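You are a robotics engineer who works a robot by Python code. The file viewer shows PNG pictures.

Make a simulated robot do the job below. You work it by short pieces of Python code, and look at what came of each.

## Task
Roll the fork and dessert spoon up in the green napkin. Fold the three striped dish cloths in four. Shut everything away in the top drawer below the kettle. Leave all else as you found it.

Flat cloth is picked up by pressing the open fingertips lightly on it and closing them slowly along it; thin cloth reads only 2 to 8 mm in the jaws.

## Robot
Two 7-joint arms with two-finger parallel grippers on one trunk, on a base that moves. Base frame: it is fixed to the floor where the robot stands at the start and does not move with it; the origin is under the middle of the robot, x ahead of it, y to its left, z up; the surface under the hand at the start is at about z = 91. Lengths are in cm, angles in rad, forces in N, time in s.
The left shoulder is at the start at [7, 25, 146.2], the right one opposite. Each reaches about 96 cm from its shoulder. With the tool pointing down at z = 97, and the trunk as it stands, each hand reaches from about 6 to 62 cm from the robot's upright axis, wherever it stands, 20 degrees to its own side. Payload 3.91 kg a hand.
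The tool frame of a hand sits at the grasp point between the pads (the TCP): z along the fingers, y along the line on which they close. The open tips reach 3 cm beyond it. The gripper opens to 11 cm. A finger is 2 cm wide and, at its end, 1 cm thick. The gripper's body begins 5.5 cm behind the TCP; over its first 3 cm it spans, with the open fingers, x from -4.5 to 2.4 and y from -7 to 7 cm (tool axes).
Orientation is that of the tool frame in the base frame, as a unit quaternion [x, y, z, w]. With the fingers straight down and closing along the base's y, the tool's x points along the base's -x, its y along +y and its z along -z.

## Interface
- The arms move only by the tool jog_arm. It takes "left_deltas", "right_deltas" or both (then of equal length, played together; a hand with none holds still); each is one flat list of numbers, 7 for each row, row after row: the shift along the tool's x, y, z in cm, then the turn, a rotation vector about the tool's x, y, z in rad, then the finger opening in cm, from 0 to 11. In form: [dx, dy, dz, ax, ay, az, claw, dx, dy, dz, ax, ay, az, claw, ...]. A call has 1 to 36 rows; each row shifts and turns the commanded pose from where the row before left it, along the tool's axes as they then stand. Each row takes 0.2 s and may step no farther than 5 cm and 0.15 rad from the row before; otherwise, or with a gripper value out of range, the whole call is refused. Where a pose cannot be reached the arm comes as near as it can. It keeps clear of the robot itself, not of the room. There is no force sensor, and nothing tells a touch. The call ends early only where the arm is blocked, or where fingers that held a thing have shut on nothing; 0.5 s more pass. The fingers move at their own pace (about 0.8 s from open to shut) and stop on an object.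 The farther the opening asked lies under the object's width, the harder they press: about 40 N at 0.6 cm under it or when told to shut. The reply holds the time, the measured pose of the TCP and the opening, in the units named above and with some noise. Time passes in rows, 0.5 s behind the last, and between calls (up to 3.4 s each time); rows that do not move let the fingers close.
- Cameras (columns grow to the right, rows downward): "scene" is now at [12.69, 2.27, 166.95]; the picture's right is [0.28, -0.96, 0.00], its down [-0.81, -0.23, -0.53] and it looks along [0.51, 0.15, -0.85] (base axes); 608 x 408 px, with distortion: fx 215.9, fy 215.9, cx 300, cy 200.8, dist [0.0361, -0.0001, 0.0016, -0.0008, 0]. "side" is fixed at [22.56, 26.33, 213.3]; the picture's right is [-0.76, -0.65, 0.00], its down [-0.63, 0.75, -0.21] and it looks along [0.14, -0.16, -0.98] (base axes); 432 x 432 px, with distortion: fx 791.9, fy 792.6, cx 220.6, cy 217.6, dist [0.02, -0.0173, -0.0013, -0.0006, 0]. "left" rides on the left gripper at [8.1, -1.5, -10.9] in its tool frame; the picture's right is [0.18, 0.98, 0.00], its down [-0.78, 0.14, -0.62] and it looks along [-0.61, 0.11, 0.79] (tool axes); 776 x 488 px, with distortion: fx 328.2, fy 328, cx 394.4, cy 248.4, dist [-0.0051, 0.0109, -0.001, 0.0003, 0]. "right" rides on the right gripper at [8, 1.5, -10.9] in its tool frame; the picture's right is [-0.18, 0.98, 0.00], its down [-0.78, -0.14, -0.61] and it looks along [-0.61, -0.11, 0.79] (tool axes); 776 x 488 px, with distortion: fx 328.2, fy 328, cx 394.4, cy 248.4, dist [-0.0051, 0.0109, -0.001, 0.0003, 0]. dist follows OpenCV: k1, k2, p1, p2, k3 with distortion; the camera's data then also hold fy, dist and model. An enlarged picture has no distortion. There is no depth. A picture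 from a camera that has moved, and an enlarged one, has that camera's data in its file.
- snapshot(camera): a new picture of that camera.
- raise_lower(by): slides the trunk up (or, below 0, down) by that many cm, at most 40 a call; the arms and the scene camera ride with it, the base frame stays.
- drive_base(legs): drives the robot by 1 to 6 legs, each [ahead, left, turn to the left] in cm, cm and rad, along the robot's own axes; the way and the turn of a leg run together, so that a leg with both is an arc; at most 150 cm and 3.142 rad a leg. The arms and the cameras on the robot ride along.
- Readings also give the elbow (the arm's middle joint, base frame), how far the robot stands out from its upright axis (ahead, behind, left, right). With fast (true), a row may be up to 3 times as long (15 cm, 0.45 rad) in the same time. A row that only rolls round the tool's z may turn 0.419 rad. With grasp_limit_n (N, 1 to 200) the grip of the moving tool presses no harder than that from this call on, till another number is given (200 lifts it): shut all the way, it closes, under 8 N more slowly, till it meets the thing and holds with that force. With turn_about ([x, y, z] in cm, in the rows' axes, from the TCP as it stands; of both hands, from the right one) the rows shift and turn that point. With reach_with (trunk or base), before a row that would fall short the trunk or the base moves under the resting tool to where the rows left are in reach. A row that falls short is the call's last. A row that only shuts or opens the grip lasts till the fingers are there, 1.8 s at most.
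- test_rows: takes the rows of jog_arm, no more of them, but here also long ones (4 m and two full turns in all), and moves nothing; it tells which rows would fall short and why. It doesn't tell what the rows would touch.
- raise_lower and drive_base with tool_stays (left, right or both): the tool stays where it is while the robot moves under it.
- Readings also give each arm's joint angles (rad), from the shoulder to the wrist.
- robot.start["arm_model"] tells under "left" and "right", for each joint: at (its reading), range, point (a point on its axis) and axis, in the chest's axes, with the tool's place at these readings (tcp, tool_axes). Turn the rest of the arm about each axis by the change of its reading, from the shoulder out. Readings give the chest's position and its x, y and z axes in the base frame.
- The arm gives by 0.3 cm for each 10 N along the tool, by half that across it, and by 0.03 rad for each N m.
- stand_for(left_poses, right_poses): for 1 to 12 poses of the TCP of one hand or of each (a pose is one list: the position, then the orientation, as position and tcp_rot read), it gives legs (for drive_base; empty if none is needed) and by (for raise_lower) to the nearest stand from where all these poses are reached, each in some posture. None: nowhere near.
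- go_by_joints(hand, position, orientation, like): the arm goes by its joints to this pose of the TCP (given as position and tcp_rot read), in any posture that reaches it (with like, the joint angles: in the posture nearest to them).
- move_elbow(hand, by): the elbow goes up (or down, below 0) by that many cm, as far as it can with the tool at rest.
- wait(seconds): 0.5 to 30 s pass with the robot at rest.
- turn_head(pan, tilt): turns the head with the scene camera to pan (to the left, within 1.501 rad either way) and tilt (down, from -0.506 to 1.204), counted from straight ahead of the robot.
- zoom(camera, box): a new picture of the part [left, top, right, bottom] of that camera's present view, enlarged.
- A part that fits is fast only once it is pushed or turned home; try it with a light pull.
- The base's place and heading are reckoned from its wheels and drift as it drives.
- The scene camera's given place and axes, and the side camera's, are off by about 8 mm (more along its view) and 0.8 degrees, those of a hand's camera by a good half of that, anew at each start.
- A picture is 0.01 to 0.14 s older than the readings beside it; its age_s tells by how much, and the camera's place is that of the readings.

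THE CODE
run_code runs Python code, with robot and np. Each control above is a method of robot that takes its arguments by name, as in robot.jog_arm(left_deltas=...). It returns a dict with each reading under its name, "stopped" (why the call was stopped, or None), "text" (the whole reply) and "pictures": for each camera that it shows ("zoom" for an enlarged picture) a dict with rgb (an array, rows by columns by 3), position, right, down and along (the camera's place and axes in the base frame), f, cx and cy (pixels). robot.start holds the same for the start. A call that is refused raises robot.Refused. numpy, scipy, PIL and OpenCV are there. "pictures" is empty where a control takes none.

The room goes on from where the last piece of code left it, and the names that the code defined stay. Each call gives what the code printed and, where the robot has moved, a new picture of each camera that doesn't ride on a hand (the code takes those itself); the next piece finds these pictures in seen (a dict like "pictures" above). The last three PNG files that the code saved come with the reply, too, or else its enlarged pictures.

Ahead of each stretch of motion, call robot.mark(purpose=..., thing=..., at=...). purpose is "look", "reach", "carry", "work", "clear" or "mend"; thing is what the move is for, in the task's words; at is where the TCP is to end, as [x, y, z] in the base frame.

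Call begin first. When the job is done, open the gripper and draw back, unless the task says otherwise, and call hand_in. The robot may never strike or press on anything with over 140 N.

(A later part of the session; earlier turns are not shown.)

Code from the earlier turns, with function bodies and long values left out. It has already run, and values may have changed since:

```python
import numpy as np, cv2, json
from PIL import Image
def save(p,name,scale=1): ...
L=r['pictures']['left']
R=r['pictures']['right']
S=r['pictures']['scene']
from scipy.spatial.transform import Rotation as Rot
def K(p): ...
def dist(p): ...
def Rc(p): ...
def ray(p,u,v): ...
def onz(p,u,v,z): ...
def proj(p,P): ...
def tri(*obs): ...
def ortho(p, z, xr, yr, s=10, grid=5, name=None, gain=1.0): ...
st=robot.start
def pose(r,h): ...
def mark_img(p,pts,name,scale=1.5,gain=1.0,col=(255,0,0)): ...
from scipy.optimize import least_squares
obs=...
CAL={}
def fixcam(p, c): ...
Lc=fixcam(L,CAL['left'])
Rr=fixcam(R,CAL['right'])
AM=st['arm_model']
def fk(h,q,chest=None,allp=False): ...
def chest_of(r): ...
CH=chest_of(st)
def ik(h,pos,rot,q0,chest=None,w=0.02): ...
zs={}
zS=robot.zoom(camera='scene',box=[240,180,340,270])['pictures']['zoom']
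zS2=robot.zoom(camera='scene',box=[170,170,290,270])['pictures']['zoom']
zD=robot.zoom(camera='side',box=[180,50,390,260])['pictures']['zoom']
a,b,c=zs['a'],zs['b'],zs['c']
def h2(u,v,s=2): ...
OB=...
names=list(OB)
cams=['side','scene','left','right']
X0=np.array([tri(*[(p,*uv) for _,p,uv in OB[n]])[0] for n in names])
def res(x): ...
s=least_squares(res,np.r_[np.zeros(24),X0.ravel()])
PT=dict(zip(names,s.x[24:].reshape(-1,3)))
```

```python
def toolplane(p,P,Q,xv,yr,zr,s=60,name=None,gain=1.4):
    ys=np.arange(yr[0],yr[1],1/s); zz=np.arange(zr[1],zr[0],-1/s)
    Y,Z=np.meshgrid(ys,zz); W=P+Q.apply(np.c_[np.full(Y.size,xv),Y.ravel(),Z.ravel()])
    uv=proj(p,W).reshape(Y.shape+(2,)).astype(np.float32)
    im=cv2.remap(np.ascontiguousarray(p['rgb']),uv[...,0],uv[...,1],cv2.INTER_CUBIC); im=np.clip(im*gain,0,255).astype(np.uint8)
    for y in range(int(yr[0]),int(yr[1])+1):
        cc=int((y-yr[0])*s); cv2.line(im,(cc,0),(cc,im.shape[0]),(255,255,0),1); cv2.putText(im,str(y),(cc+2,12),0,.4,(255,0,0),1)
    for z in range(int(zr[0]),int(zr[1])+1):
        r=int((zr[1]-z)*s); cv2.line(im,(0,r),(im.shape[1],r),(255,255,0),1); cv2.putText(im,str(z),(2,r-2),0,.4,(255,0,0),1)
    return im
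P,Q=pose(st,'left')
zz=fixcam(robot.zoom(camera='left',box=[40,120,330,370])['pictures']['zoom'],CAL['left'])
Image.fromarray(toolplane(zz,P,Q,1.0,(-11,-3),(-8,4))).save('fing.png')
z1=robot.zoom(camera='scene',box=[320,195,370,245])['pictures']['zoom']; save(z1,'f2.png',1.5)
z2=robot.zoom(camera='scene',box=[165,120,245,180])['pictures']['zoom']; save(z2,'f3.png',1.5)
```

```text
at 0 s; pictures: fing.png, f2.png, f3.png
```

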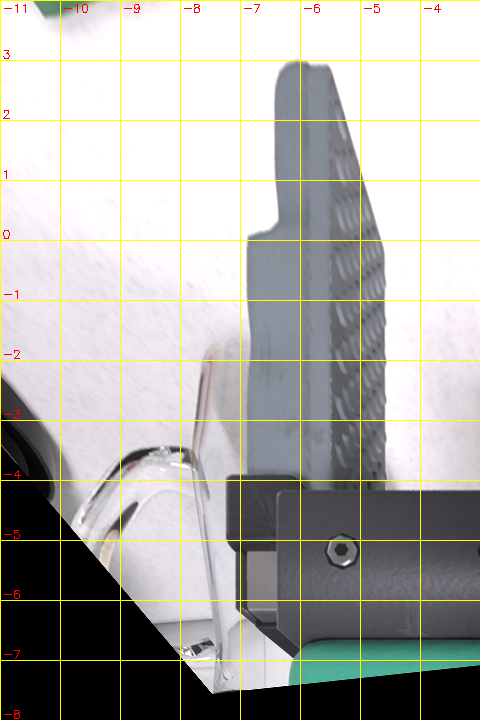

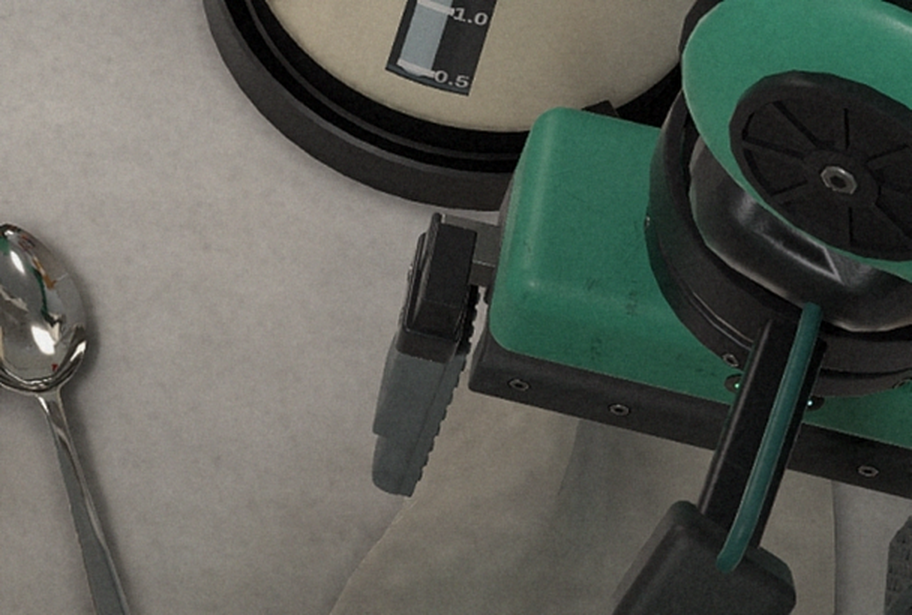

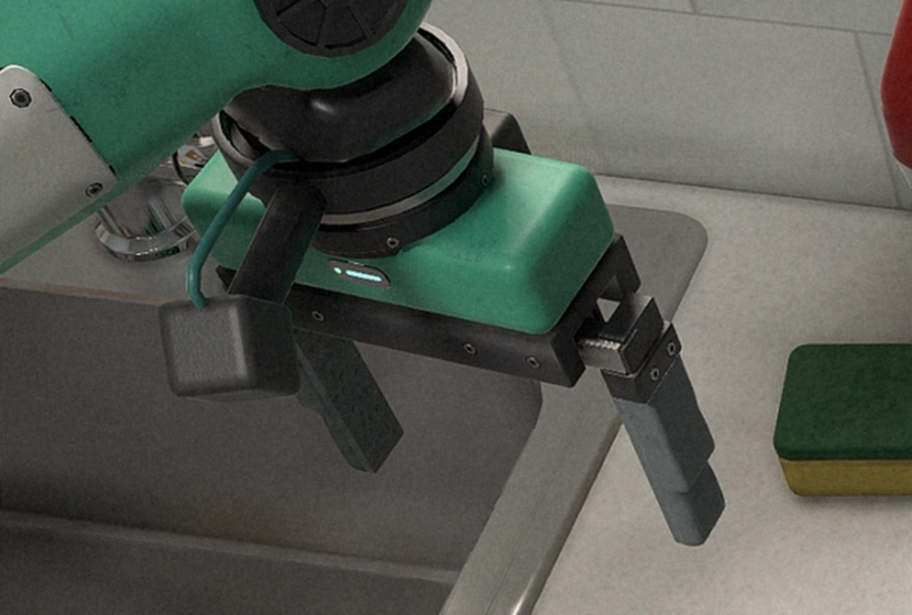

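```python
from scipy.spatial.transform import Slerp
DOWN=Rot.from_quat([0,1,0,0])
def Rz(a): return Rot.from_rotvec([0,0,a])
def down(yaw=0,fwd=0,side=0):
    # fwd>0: fingers lean toward +x (after yaw); side>0: fingers lean toward +y
    return Rz(yaw)*Rot.from_rotvec([side,0,0])*Rot.from_rotvec([0,-fwd,0])*DOWN
LAST=dict(st); CMD={}
def sync(r,hands=('left','right'),claw=False):
    global LAST,CH
    LAST=r; CH=chest_of(r)
    for h in hands:
        p,q=pose(r,h); CMD[h]=(p,q,CMD[h][2] if h in CMD and not claw else r[h+'_grip_width'])
sync(st)
def seg(a,b,v=4.0,w=0.14,n=None):
    p0,q0,c0=a; p1,q1,c1=b; p1=np.array(p1,float)
    ang=(q0.inv()*q1).magnitude()
    m=max(1,int(np.ceil(np.linalg.norm(p1-p0)/v-1e-6)),int(np.ceil(ang/w-1e-6)))
    if n: m=max(m,n)
    rv=(q0.inv()*q1).as_rotvec()
    return [(p0+(p1-p0)*t,q0*Rot.from_rotvec(rv*t),c0+(c1-c0)*t) for t in np.arange(1,m+1)/m]
class Path:
    def __init__(s,h,start=None): s.h=h; s.start=start or CMD[h]; s.L=[]
    @property
    def end(s): return s.L[-1] if s.L else s.start
    def to(s,p=None,q=None,c=None,v=4.0,w=0.14,n=None,d=None):
        e=s.end
        p=e[0] if p is None else np.array(p,float)
        if d is not None: p=p+np.array(d,float)
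        s.L+=seg(e,(p,e[1] if q is None else q,e[2] if c is None else c),v,w,n); return s
    def curve(s,pts,q=None,c=None,v=4.0,w=0.14,n=None):
        # bezier through control points, even steps
        e=s.end; P=np.array([e[0]]+[np.array(p,float) for p in pts]); t=np.linspace(0,1,200)
        from scipy.special import comb
        k=len(P)-1; B=sum(comb(k,i)*(t**i*(1-t)**(k-i))[:,None]*P[i] for i in range(k+1))
        sl=np.r_[0,np.cumsum(np.linalg.norm(np.diff(B,axis=0),axis=1))]
        q=e[1] if q is None else q; c=e[2] if c is None else c; rv=(e[1].inv()*q).as_rotvec()
        m=max(1,int(np.ceil(sl[-1]/v)),int(np.ceil(np.linalg.norm(rv)/w)),n or 0)
        for f in np.arange(1,m+1)/m:
            s.L.append((np.array([np.interp(f*sl[-1],sl,B[:,j]) for j in range(3)]),e[1]*Rot.from_rotvec(rv*f),e[2]+(c-e[2])*f))
        return s
    def hold(s,n): s.L+=[s.end]*n; return s
    def rows(s,i0=0,i1=None):
        out=[]; LL=[s.start]+s.L
        for a,b in list(zip(LL[:-1],LL[1:]))[i0:i1]:
            out+=list(a[1].inv().apply(b[0]-a[0]))+list((a[1].inv()*b[1]).as_rotvec())+[float(np.clip(b[2],0,11))]
        return [round(float(x),5) for x in out]
def report(r):
    for h in('left','right'):
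        p,q=pose(r,h); print(h,'pos',p.round(2),'err',(p-CMD[h][0]).round(2),'rot err %.3f'%(q.inv()*CMD[h][1]).magnitude(),'grip',r[h+'_grip_width'],'q',r[h+'_joint angles'],'elbow',r[h+'_elbow'])
    print('t',r['time_s'],'stopped',r['stopped'],'base',r['robot x, y, heading'],'chest',r['chest position'])
def run(*paths,**kw):
    global LAST,CH
    n=max(len(p.L) for p in paths)
    for p in paths: p.hold(n-len(p.L))
    k=int(np.ceil(n/36)); cuts=[int(round(i*n/k)) for i in range(k+1)]
    for i0,i1 in zip(cuts[:-1],cuts[1:]):
        r=robot.jog_arm(**{p.h+'_deltas':p.rows(i0,i1) for p in paths},**kw)
        for p in paths: CMD[p.h]=p.L[i1-1]
        LAST=r; CH=chest_of(r)
        if r['stopped']:
            report(r); print(r['text']); sync(r,[p.h for p in paths]); return r
    report(r); return r
def test(*paths,**kw):
    n=max(len(p.L) for p in paths)
    for p in paths: p.hold(n-len(p.L))
    r=robot.test_rows(**{p.h+'_deltas':p.rows() for p in paths},**kw); print(r['text']); return r
def snap(c): return fixcam(robot.snapshot(camera=c)['pictures'][c],CAL[c])
def zoom(c,box): return fixcam(robot.zoom(camera=c,box=[int(x) for x in box])['pictures']['zoom'],CAL[c])
def zoomat(c,pts,pad=10):
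    p=snap(c); uv=proj(p,pts); H,W=p['rgb'].shape[:2]
    lo=np.maximum(uv.min(0)-pad,0); hi=np.minimum(uv.max(0)+pad,[W,H])
    return zoom(c,[lo[0],lo[1],hi[0],hi[1]])
fe=np.array([36.65,20.95]); ft=np.array([55.68,16.8]); fd=(ft-fe)/np.linalg.norm(ft-fe); fyaw=np.arctan2(fd[1],fd[0])
fg=fe+fd*9.3; print(fg,fyaw)
pl=Path('left').curve([[48,28,112],[fg[0],fg[1],108],[fg[0],fg[1],100]],q=down(fyaw),c=3.2)
test(pl)
robot.mark(purpose='reach',thing='fork',at=[fg[0],fg[1],94.2])
r=run(pl); print(r['text'])
Lp=snap('left'); ortho(Lp,91.7,(30,62),(5,35),s=28,grid=1,name='o1.png'); save(Lp,'L.png',1.5)
```

```text
[45.73644542 18.96845778] -0.21471507662982126
every row is in reach
left pos [ 45.63  18.86 100.05] err [-0.11 -0.11  0.05] rot err 0.004 grip 3.25 q [0.459, 0.654, -0.93, 1.93, 0.749, -1.656, 0.733] elbow [22.62, 48.1, 117.4]
right pos [ 41.96  -8.53 110.68] err [ 0.05 -0.08  0.03] rot err 0.002 grip 11.0 q [0.562, 0.419, -0.944, 2.11, 0.764, -2.011, 1.199] elbow [27.79, -39.8, 115.29]
t 2.5 stopped None base [-0.41, 0.01, -0.002] chest [0.42, 0.05, 146.14]
time_s: 2.5
left_position: [45.63, 18.86, 100.05]
left_tcp_rot: [0.107, 0.994, 0.0, 0.002]
left_grip_width: 3.25
left_joint angles: [0.459, 0.654, -0.93, 1.93, 0.749, -1.656, 0.733]
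left_elbow: [22.62, 48.1, 117.4]
right_position: [41.96, -8.53, 110.68]
right_tcp_rot: [0.002, 1.0, -0.002, 0.003]
right_grip_width: 11.0
right_joint angles: [0.562, 0.419, -0.944, 2.11, 0.764, -2.011, 1.199]
right_elbow: [27.79, -39.8, 115.29]
left joints allow a turn about the tool's z of: [4.014, -3.142]
trunk travel left (down, up): [-89.7, 4.3]
robot x, y, heading: [-0.41, 0.01, -0.002]
stands out: [51.0, 29.0, 56.0, 48.0]
chest position: [0.42, 0.05, 146.14]
chest axes: [[1.0, 0.0, -0.0029], [0.0, 1.0, -0.0005], [0.0029, 0.0005, 1.0]]
head pan, tilt: [0.281, 1.007]
at 2 s; pictures: scene, side, o1.png, L.png
```

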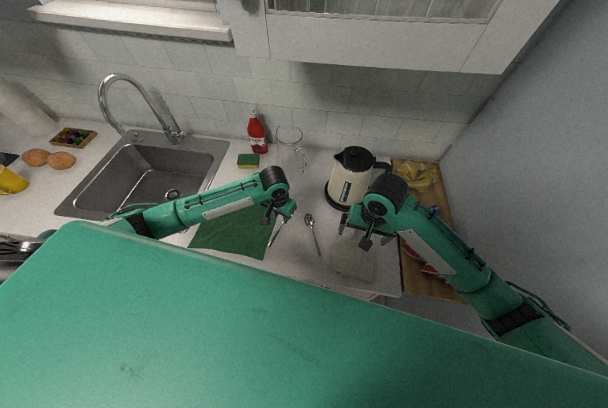

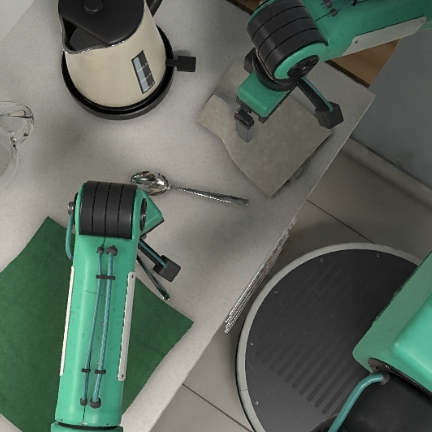

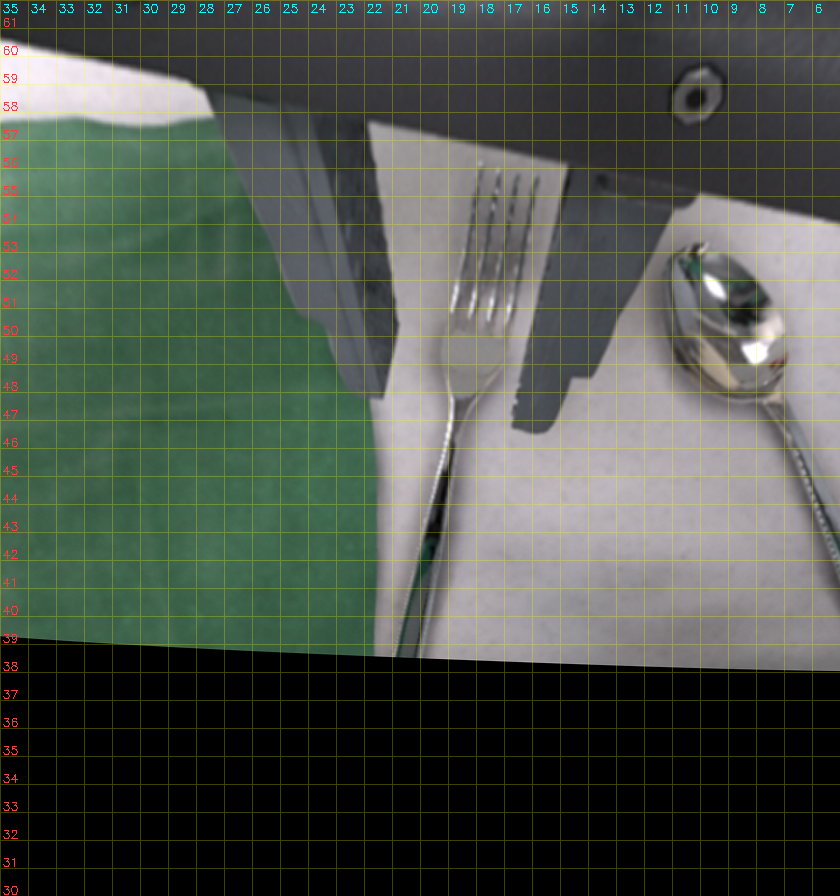

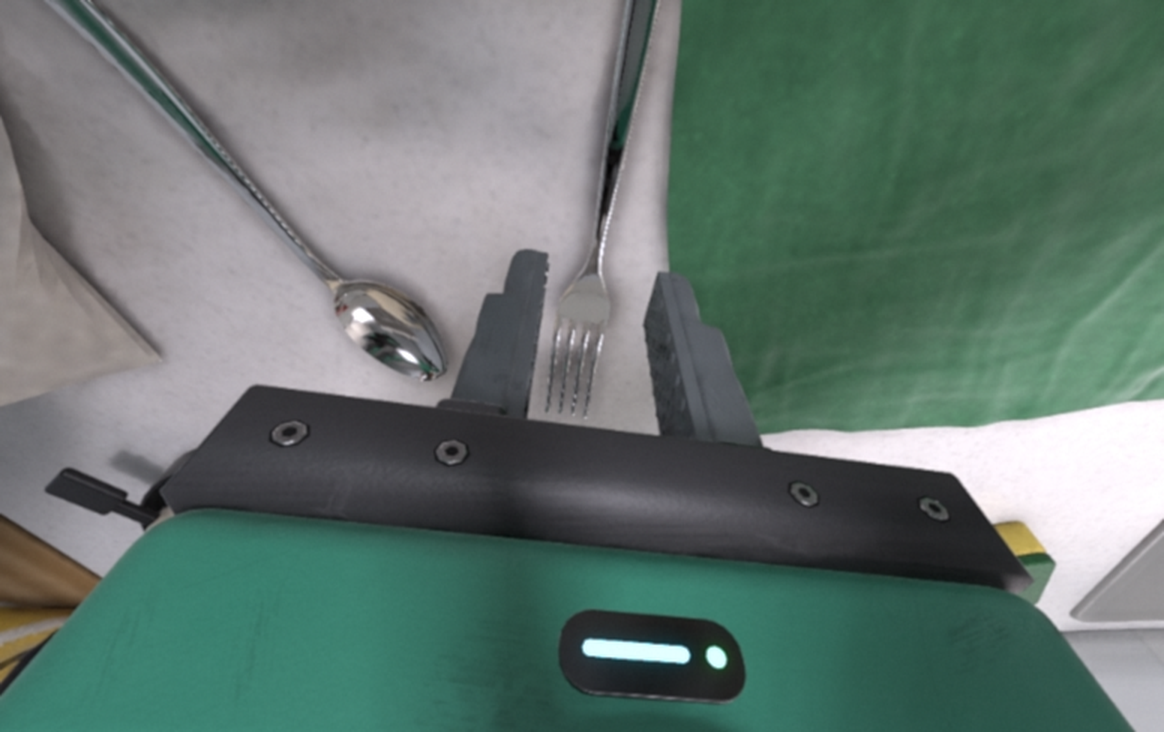

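```python
pl=Path('left').to([45.75,19.0,95.5],c=2.8,v=2.5).to([45.75,19.0,94.2],v=0.7).hold(1).to(c=0)
r=run(pl,grasp_limit_n=25)
Lp=snap('left'); save(Lp,'L.png',1.5)
```

```text
left pos [45.67 18.87 94.33] err [-0.08 -0.13  0.13] rot err 0.005 grip 0.62 q [0.414, 0.625, -0.962, 1.808, 0.691, -1.541, 0.686] elbow [21.5, 47.1, 116.1]
right pos [ 41.98  -8.54 110.67] err [ 0.07 -0.09  0.02] rot err 0.002 grip 11.0 q [0.562, 0.419, -0.944, 2.11, 0.764, -2.011, 1.199] elbow [27.79, -39.8, 115.29]
t 5.3 stopped None base [-0.41, 0.01, -0.002] chest [0.45, 0.04, 146.14]
at 5 s; pictures: scene, side, L.png
```

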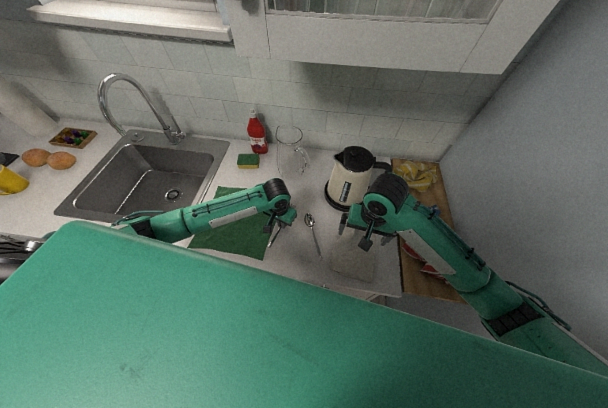

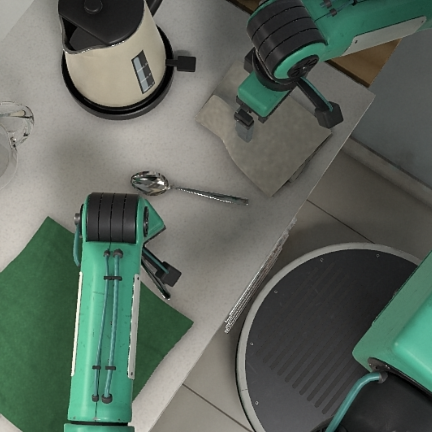

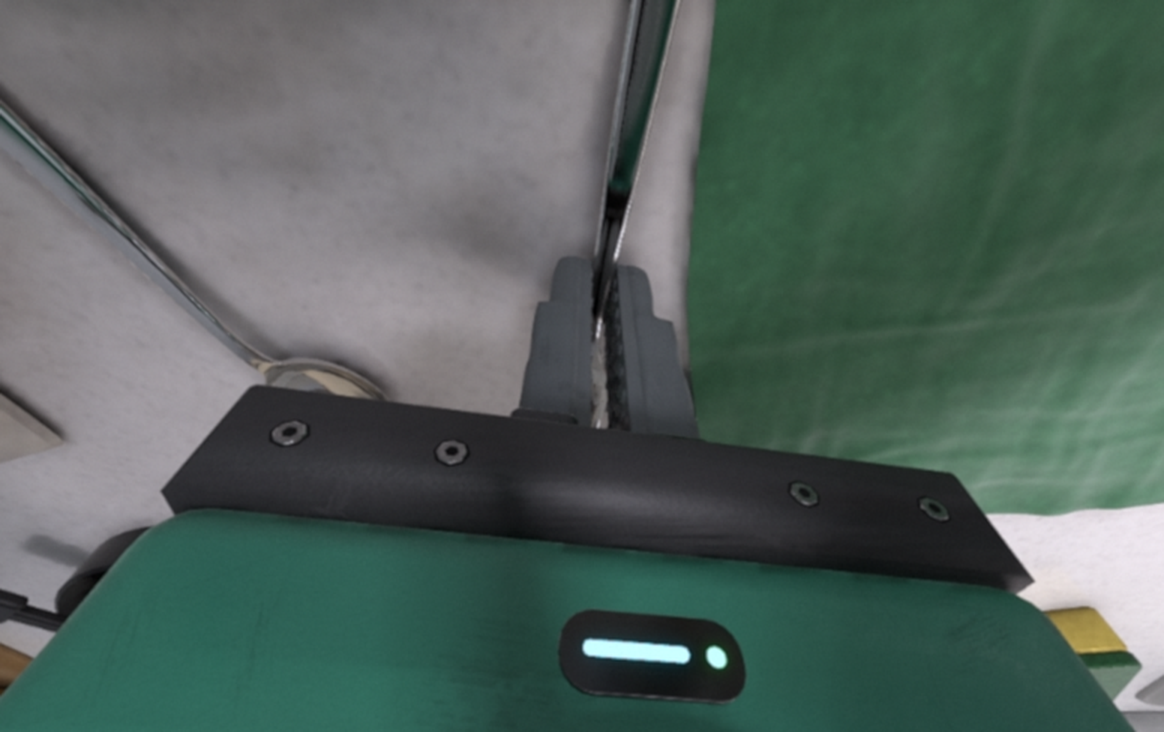

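```python
PSI=0.095; U=np.array([np.cos(PSI),np.sin(PSI),0]); V=np.array([-np.sin(PSI),np.cos(PSI),0]); EZ=np.array([0,0,1.])
def W(u,v,z): return u*U+v*V+z*EZ
def uv_(p): p=np.array(list(p)+[0]*(3-len(p)),float); return np.array([p@U,p@V,p[2]])
for n in('napNR','napFR','napFL','corner'): print(n,uv_(PT[n]).round(2))
se=np.array([37.1,1.14]); sd=np.array([53.67,10.65])-se; sd/=np.linalg.norm(sd); syaw=np.arctan2(sd[1],sd[0]); sg=se+10*sd; print(sg,syaw)
pl=Path('left').to(d=[0,0,2],v=1).curve([[45.7,19,103],[42,35,103],[40,47,102]],q=down(PSI))
pr=Path('right').hold(3).curve([[44,3,110],[sg[0],sg[1],107],[sg[0],sg[1],100]],q=down(syaw),c=3.2,v=3)
test(pl,pr)
robot.mark(purpose='reach',thing='dessert spoon',at=[sg[0],sg[1],94.2])
r=run(pl,pr)
Rp=snap('right'); ortho(Rp,91.7,(30,62),(-8,22),s=28,grid=1,name='o1.png'); Lp=snap('left'); save(Lp,'L.png',1.5)
```

```text
napNR [33.18 17.89 91.19]
napFR [61.54 17.64 91.2 ]
napFL [61.29 45.76 91.17]
corner [ 30.5  -29.06  90.98]
[45.77307499  6.11772741] 0.521028862135517
every row is in reach
left pos [ 39.85  46.93 102.12] err [-0.15 -0.07  0.12] rot err 0.008 grip 0.62 q [0.103, 1.321, -0.632, 1.957, 1.114, -1.21, 0.66] elbow [9.69, 63.5, 135.39]
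right pos [ 45.71   5.97 100.13] err [-0.06 -0.15  0.13] rot err 0.004 grip 3.22 q [0.834, 0.18, -1.421, 1.62, 0.845, -1.593, 0.855] elbow [36.6, -30.21, 119.7]
t 8.6 stopped None base [-0.41, 0.01, -0.002] chest [0.42, 0.27, 146.17]
at 9 s; pictures: scene, side, o1.png, L.png
```

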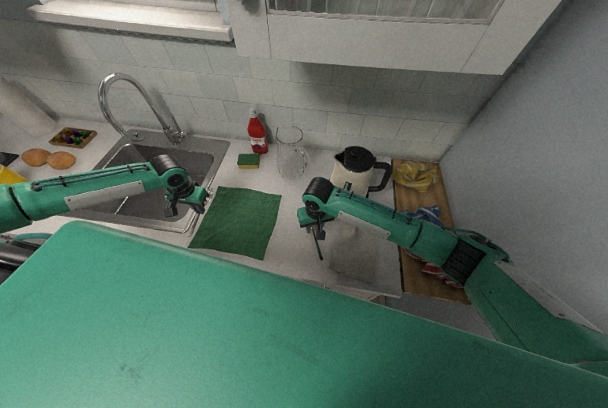

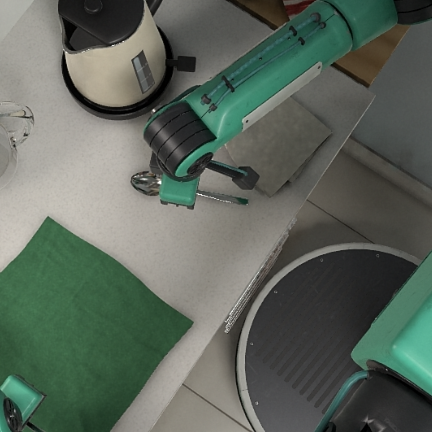

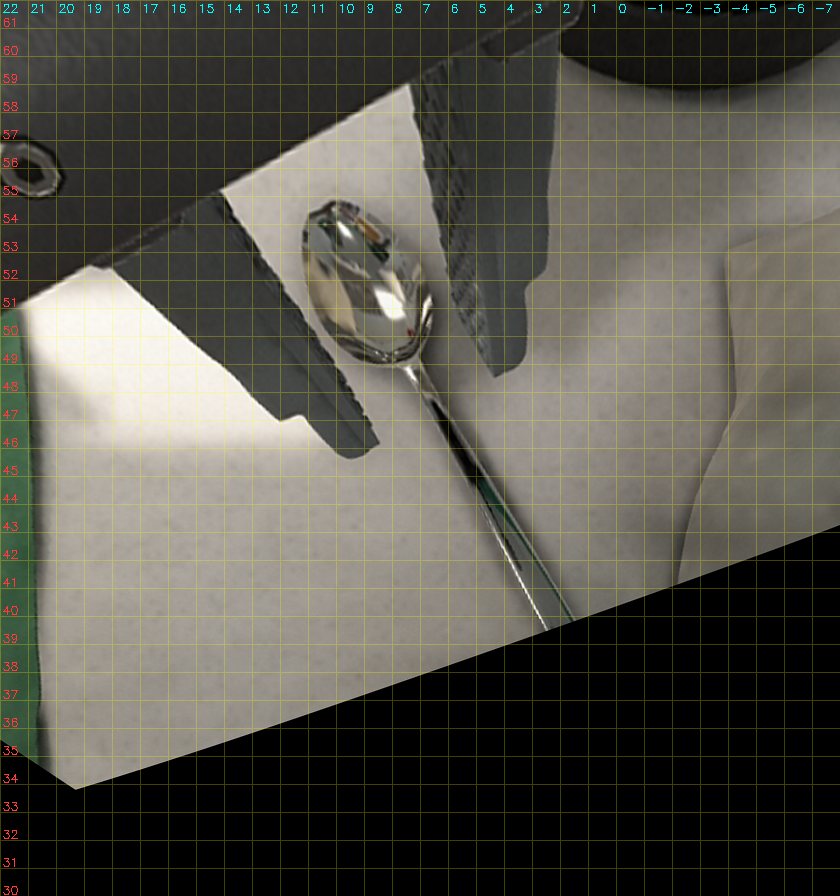

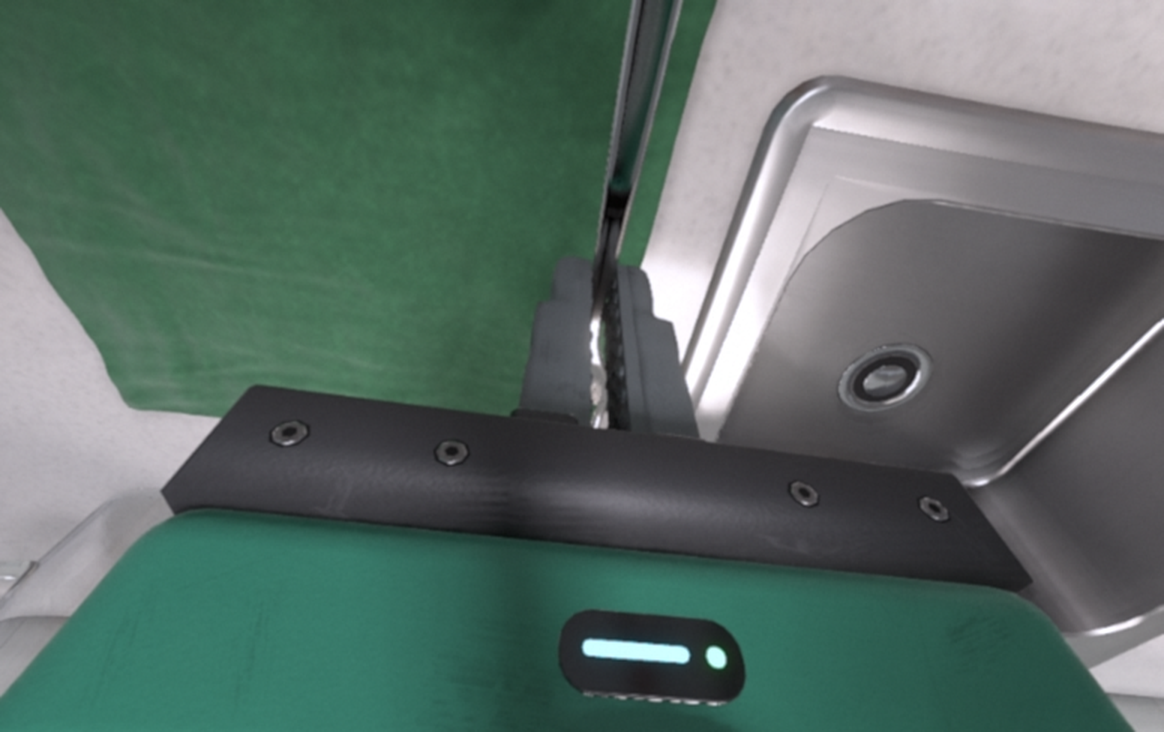

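```python
pr=Path('right').to([46.15,5.75,95.5],c=2.8,v=2.5).to([46.15,5.75,94.15],v=0.7).hold(1).to(c=0)
r=run(pr,grasp_limit_n=25)
Rp=snap('right'); save(Rp,'R.png',1.2)
```

```text
left pos [ 39.85  46.94 102.11] err [-0.15 -0.06  0.11] rot err 0.008 grip 0.62 q [0.103, 1.321, -0.632, 1.957, 1.112, -1.21, 0.66] elbow [9.69, 63.5, 135.39]
right pos [46.04  5.62 94.29] err [-0.11 -0.13  0.14] rot err 0.002 grip 0.6 q [0.789, 0.171, -1.466, 1.497, 0.805, -1.471, 0.803] elbow [35.29, -29.82, 118.4]
t 11.8 stopped None base [-0.41, 0.01, -0.002] chest [0.42, 0.28, 146.2]
at 12 s; pictures: scene, side, R.png
```

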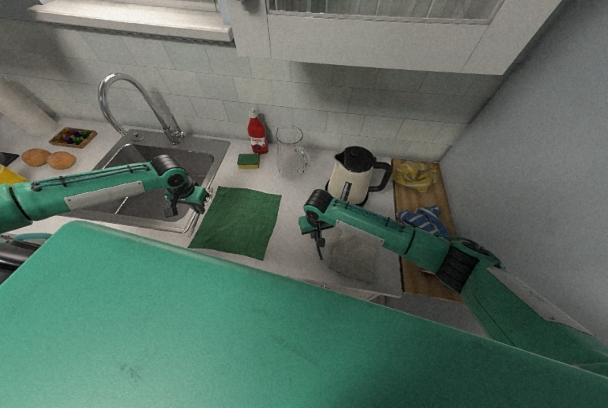

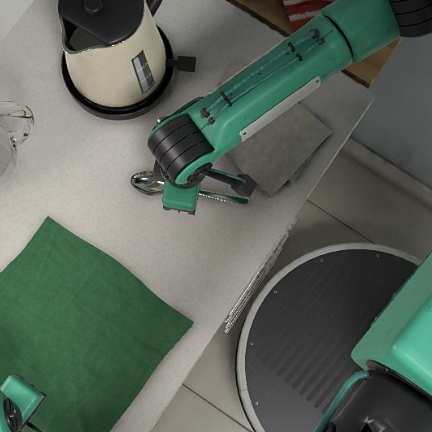

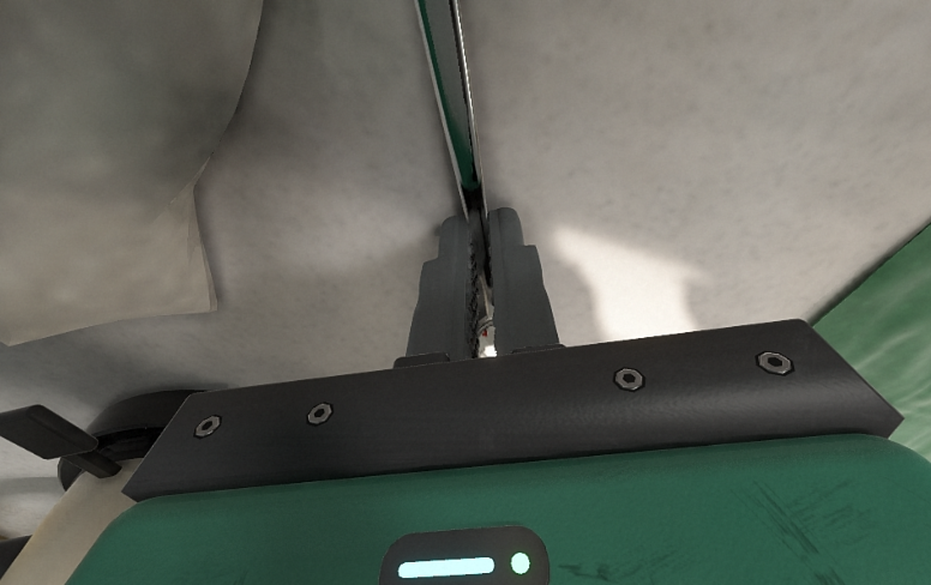

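```python
T=W(44.5,25.9,94.6)
pr=Path('right').to(d=[0,0,1.5],v=0.8).curve([[46,7,101],T+[0,-3,8],T+[0,0,1.6]],q=down(PSI),v=3.5).to(T,v=0.6).hold(1)
test(pr)
robot.mark(purpose='carry',thing='dessert spoon',at=list(T))
r=run(pr)
Rp=snap('right'); save(Rp,'R.png',1.2); Lp=snap('left'); save(Lp,'L.png',1.2)
```

```text
right hand would fall short: row 9, 10, 13 (row 9: the arm would meet the robot's body; short by 1.2 cm and 0.017 rad; the last pose is in reach with the trunk moved by -25.0 cm; with reach_with the robot looks for a place from which the rows are in reach)
left pos [ 39.85  46.93 102.12] err [-0.15 -0.07  0.12] rot err 0.008 grip 0.62 q [0.105, 1.323, -0.632, 1.962, 1.114, -1.213, 0.663] elbow [9.8, 63.51, 135.31]
right pos [42.07 26.5  99.09] err [ 0.23 -3.5   4.49] rot err 0.073 grip 0.61 q [0.967, -0.332, -1.663, 1.1, 1.005, -1.417, 1.333] elbow [37.49, -10.1, 124.81]
t 15.3 stopped None base [-0.41, 0.01, -0.002] chest [0.45, 0.39, 146.06]
at 15 s; pictures: scene, side, R.png, L.png
```

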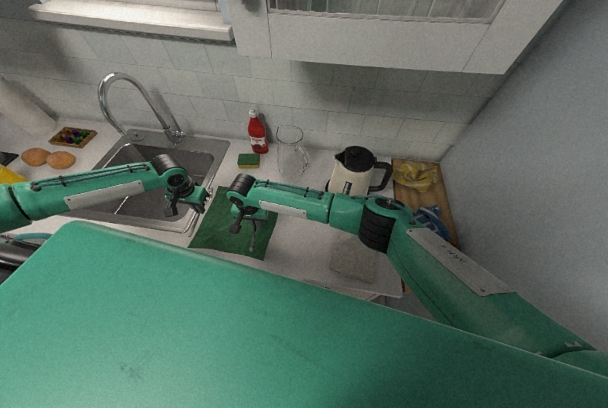

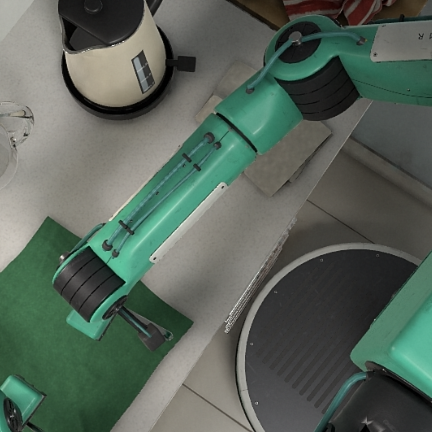

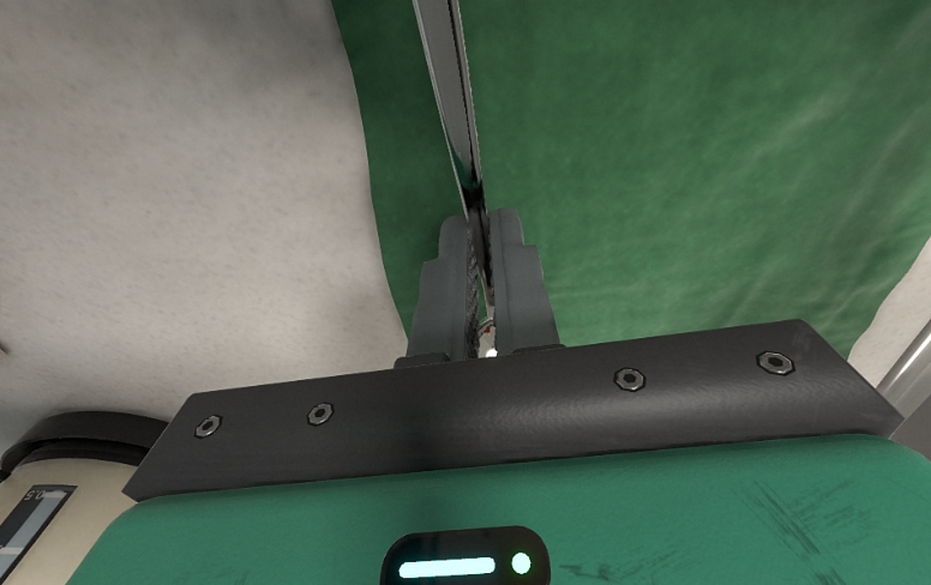

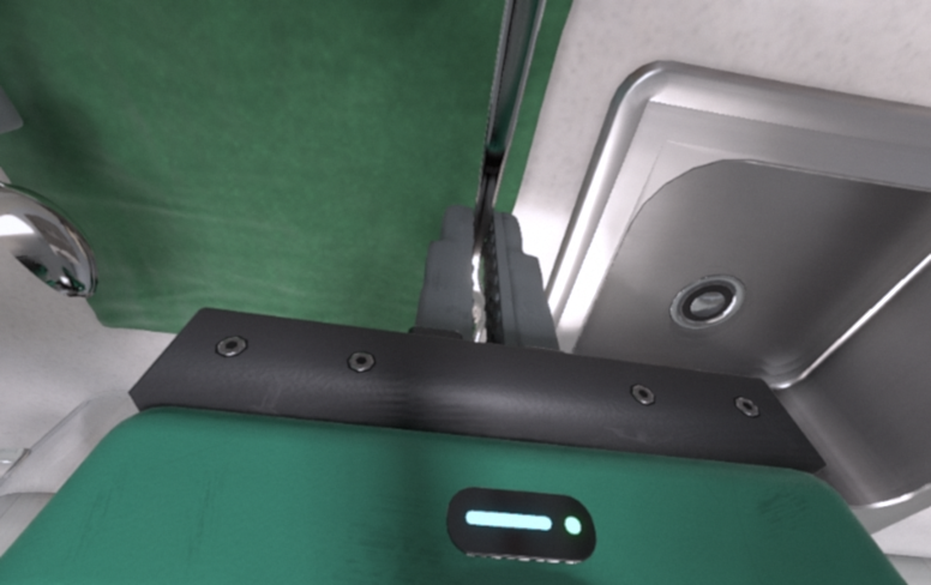

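```python
def leg_to(x,y,th):
    bx,by,bh=LAST['robot x, y, heading']; d=np.array([x-bx,y-by]); dt=th-bh
    a=bh+dt/2; s=np.sinc(dt/2/np.pi)
    return [float((np.cos(a)*d[0]+np.sin(a)*d[1])/s),float((-np.sin(a)*d[0]+np.cos(a)*d[1])/s),float(dt)]
B=W(-3,26,0); leg=leg_to(B[0],B[1],0.1); print(leg)
robot.mark(purpose='carry',thing='dessert spoon',at=list(T))
r=robot.drive_base(legs=[leg],tool_stays='both'); sync(r); report(r)
r=robot.raise_lower(by=-8,tool_stays='both'); sync(r); report(r); print(r['text'])
Sp=snap('scene'); Dp=snap('side')
def orthoW(p,z,ur,vr,s=10,grid=5,name=None,gain=1.0):
    q=dict(p); Mi=Rz(-PSI)
    for k in('position','right','down','along'): q[k]=Mi.apply(np.array(p[k],float))
    return ortho(q,z,ur,vr,s,grid,name,gain)
zS=zoomat('scene',[W(28,10,91),W(28,52,91),W(66,10,91),W(66,52,91)])
orthoW(zS,91.1,(26,68),(8,54),s=20,grid=2,name='o1.png',gain=1.2)
orthoW(Dp,91.1,(26,68),(8,54),s=20,grid=2,name='o2.png',gain=1.2)
```

```text
[-3.7850273213697645, 25.81566518961632, 0.10200000000000001]
left pos [ 39.81  47.29 102.12] err [0. 0. 0.] rot err 0.000 grip 0.62 q [0.485, 0.586, -0.899, 1.927, 0.744, -1.737, 0.949] elbow [14.12, 73.79, 116.39]
right pos [42.06 26.83 99.15] err [0. 0. 0.] rot err 0.000 grip 0.61 q [1.018, 0.414, -1.642, 1.742, 1.005, -1.382, 1.333] elbow [37.5, -9.31, 126.3]
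t 20.9 stopped None base [-4.95, 26.32, 0.103] chest [-4.57, 25.94, 146.05]
left pos [ 39.8   47.24 102.17] err [0. 0. 0.] rot err 0.000 grip 0.62 q [0.569, 0.585, -0.829, 2.047, 0.853, -1.913, 1.011] elbow [16.49, 74.09, 110.01]
right pos [42.08 26.77 99.21] err [0. 0. 0.] rot err 0.000 grip 0.61 q [1.112, 0.442, -1.574, 1.873, 1.108, -1.506, 1.377] elbow [39.09, -10.21, 121.7]
t 22.6 stopped None base [-4.95, 26.31, 0.103] chest [-4.58, 25.86, 138.02]
time_s: 22.6
left_position: [39.8, 47.24, 102.17]
left_tcp_rot: [-0.05, 0.999, -0.001, 0.002]
left_grip_width: 0.62
left_joint angles: [0.569, 0.585, -0.829, 2.047, 0.853, -1.913, 1.011]
left_elbow: [16.49, 74.09, 110.01]
right_position: [42.08, 26.77, 99.21]
right_tcp_rot: [-0.086, 0.996, 0.0, 0.001]
right_grip_width: 0.61
right_joint angles: [1.112, 0.442, -1.574, 1.873, 1.108, -1.506, 1.377]
right_elbow: [39.09, -10.21, 121.7]
trunk travel left (down, up): [-81.6, 12.4]
robot x, y, heading: [-4.95, 26.31, 0.103]
stands out: [52.0, 29.0, 54.0, 46.0]
chest position: [-4.58, 25.86, 138.02]
chest axes: [[0.9946, 0.1041, -0.0037], [-0.1041, 0.9946, -0.0004], [0.0037, 0.0008, 1.0]]
head pan, tilt: [0.281, 1.007]
at 23 s; pictures: scene, side, o1.png, o2.png
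```

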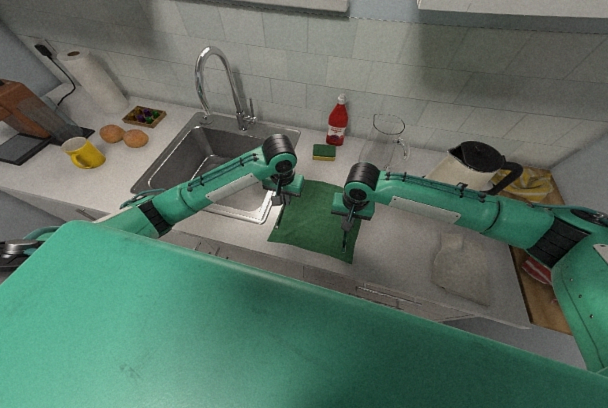

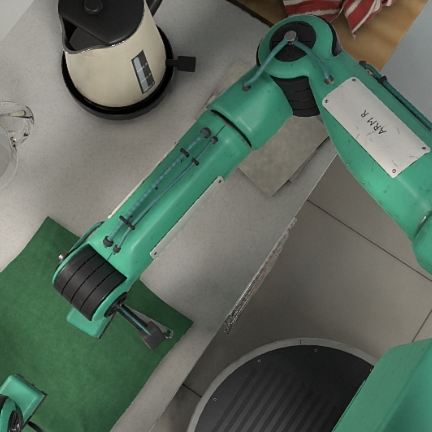

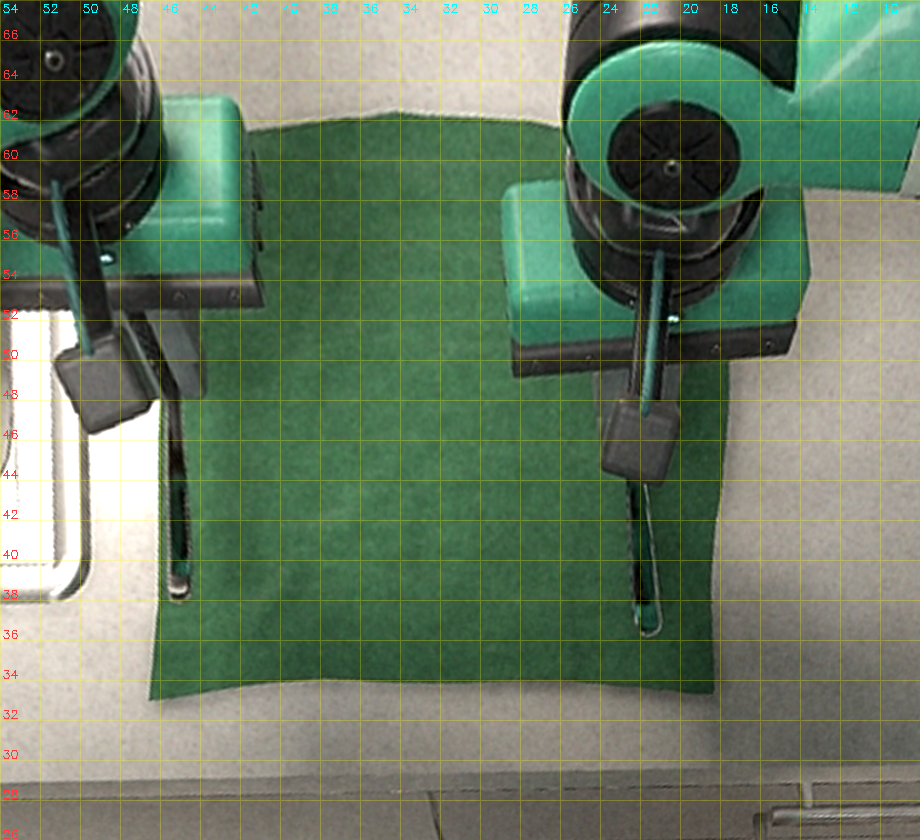

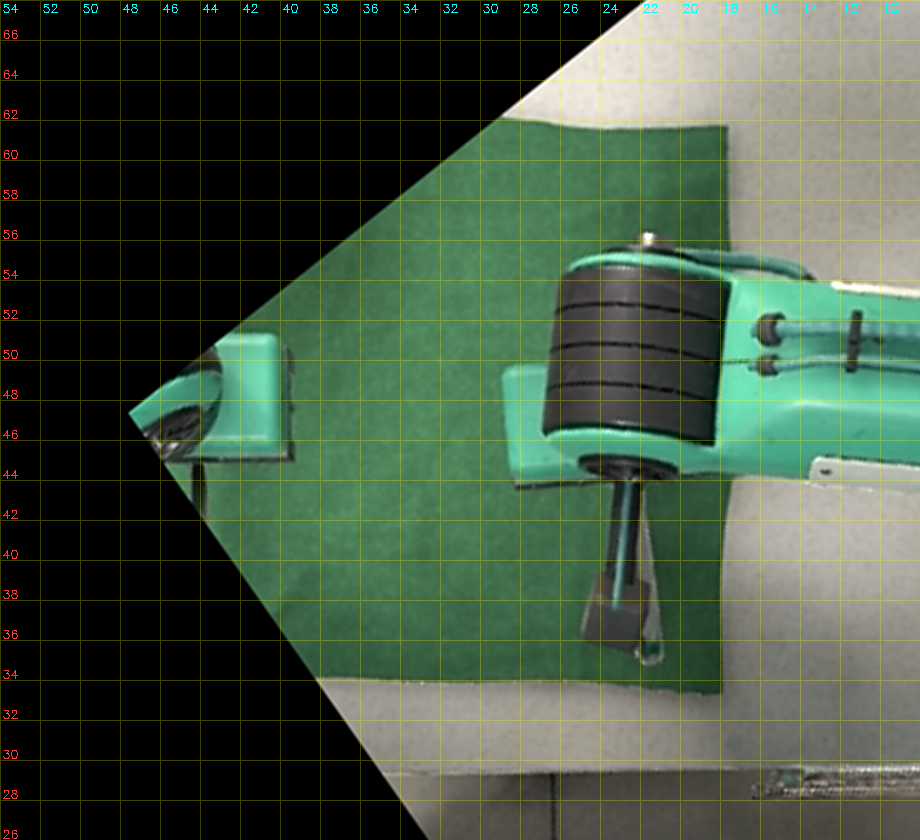

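```python
def go(*paths,**kw):
    n=max(len(p.L) for p in paths)
    for p in paths: p.hold(n-len(p.L))
    if n<=36:
        t=robot.test_rows(**{p.h+'_deltas':p.rows() for p in paths})
    else:
        k=int(np.ceil(n/36)); qs=[]
        for p in paths:
            q=Path(p.h,p.start); q.L=p.L[k-1::k]
            if (n%k): q.L=q.L+[p.L[-1]]
            q.L=q.L[:36]; qs.append(q)
        t=robot.test_rows(**{p.h+'_deltas':p.rows() for p in qs})
    if 'every row is in reach' not in t['text']:
        raise RuntimeError(t['text'])
    return run(*paths,**kw)
T=W(44.3,26.4,94.6)
pr=Path('right').curve([T+[0,0,4.5],T+[0,0,1.4]],q=down(PSI),v=2.5).to(T,v=0.7).hold(1).to(c=2.2).to(d=[0,0,3],v=1.5).curve([T+[0,0,8],W(40,14,102),W(39,6,101)],c=5)
robot.mark(purpose='carry',thing='dessert spoon',at=list(T))
r=go(pr)
zS=zoomat('scene',[W(30,14,91),W(30,40,91),W(62,14,91),W(62,40,91)])
orthoW(zS,91.7,(28,64),(12,42),s=25,grid=2,name='o1.png',gain=1.2)
Lp=snap('left'); orthoW(Lp,91.7,(28,64),(12,42),s=25,grid=2,name='o2.png',gain=1.2)
```

```text
left pos [ 39.86  47.19 102.09] err [ 0.06 -0.05 -0.08] rot err 0.000 grip 0.62 q [0.569, 0.585, -0.831, 2.044, 0.852, -1.911, 1.009] elbow [16.49, 74.09, 110.01]
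right pos [ 38.28   9.63 100.96] err [ 0.02 -0.04 -0.04] rot err 0.004 grip 5.02 q [1.082, 0.913, -1.566, 2.194, 1.101, -1.438, 1.321] elbow [30.5, -26.3, 125.92]
t 26.4 stopped None base [-4.95, 26.31, 0.103] chest [-4.6, 25.82, 138.06]
at 26 s; pictures: scene, side, o1.png, o2.png
```

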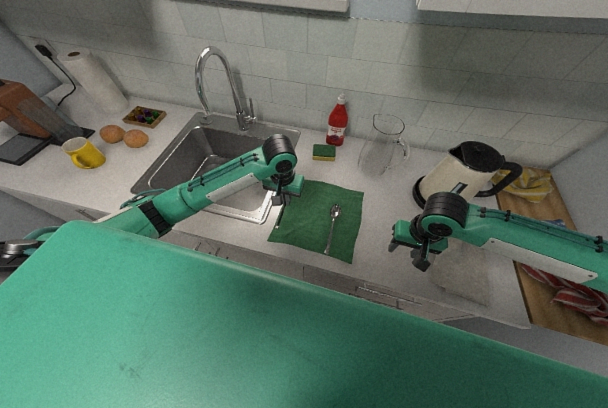

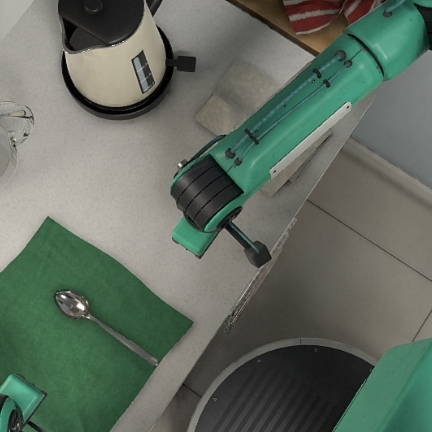

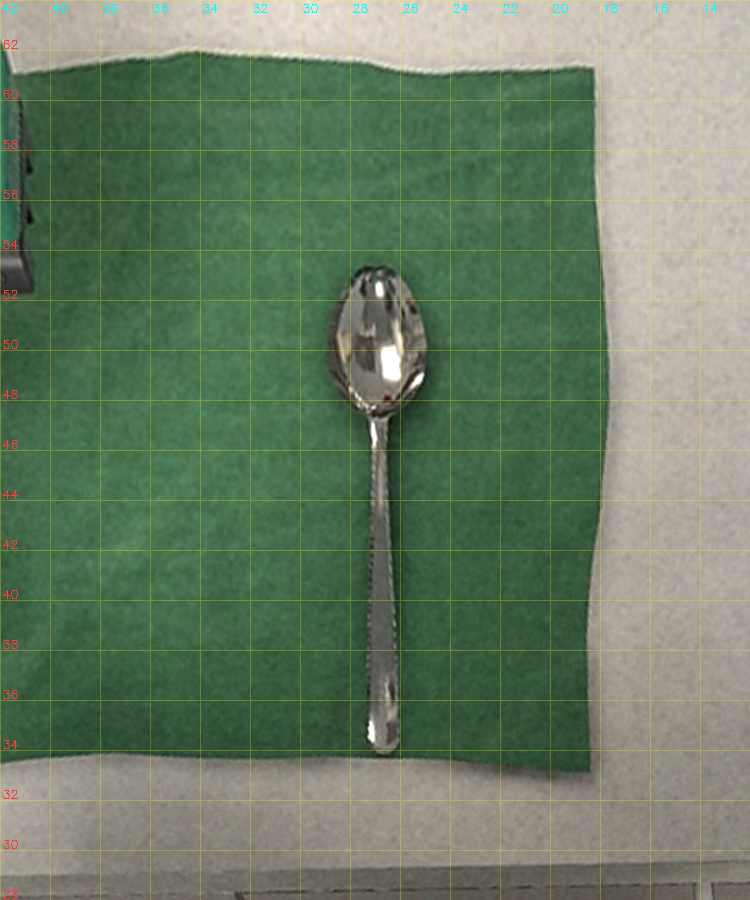

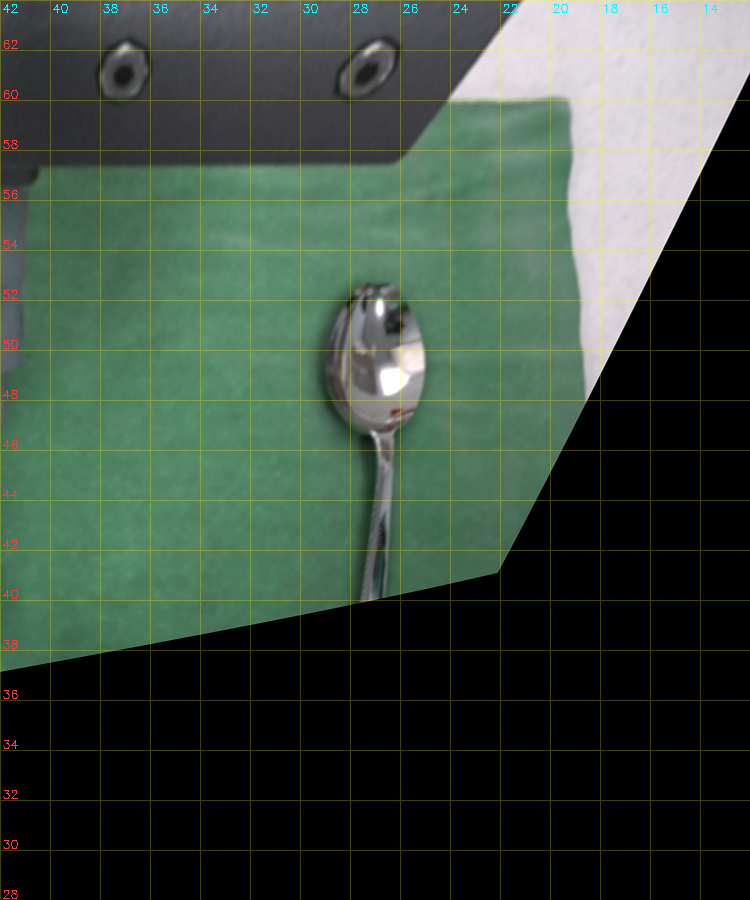

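```python
T=W(43.3,26.9,95.3)
pl=Path('left').curve([T+[0,3,7],T+[0,0,2.0]],q=down(PSI),v=3.5)
robot.mark(purpose='carry',thing='fork',at=list(T))
r=go(pl)
Lp=snap('left'); save(Lp,'L.png',1.5)
zS=zoomat('scene',[W(30,20,91),W(30,34,91),W(56,20,91),W(56,34,91)]); save(zS,'zS.png',2)
zD=zoomat('side',[W(30,20,91),W(30,34,91),W(56,20,91),W(56,34,91)]); save(zD,'zD.png',2)
```

```text
left pos [40.56 30.89 97.21] err [ 0.01  0.   -0.09] rot err 0.004 grip 0.62 q [0.764, 0.305, -1.23, 1.817, 0.827, -1.765, 1.285] elbow [25.3, 64.41, 110.59]
right pos [ 38.24   9.56 100.92] err [-0.02 -0.11 -0.08] rot err 0.003 grip 5.02 q [1.082, 0.913, -1.566, 2.194, 1.101, -1.44, 1.323] elbow [30.5, -26.19, 125.82]
t 28.7 stopped None base [-4.95, 26.31, 0.103] chest [-4.59, 25.66, 138.01]
at 29 s; pictures: scene, side, L.png, zS.png, zD.png
```

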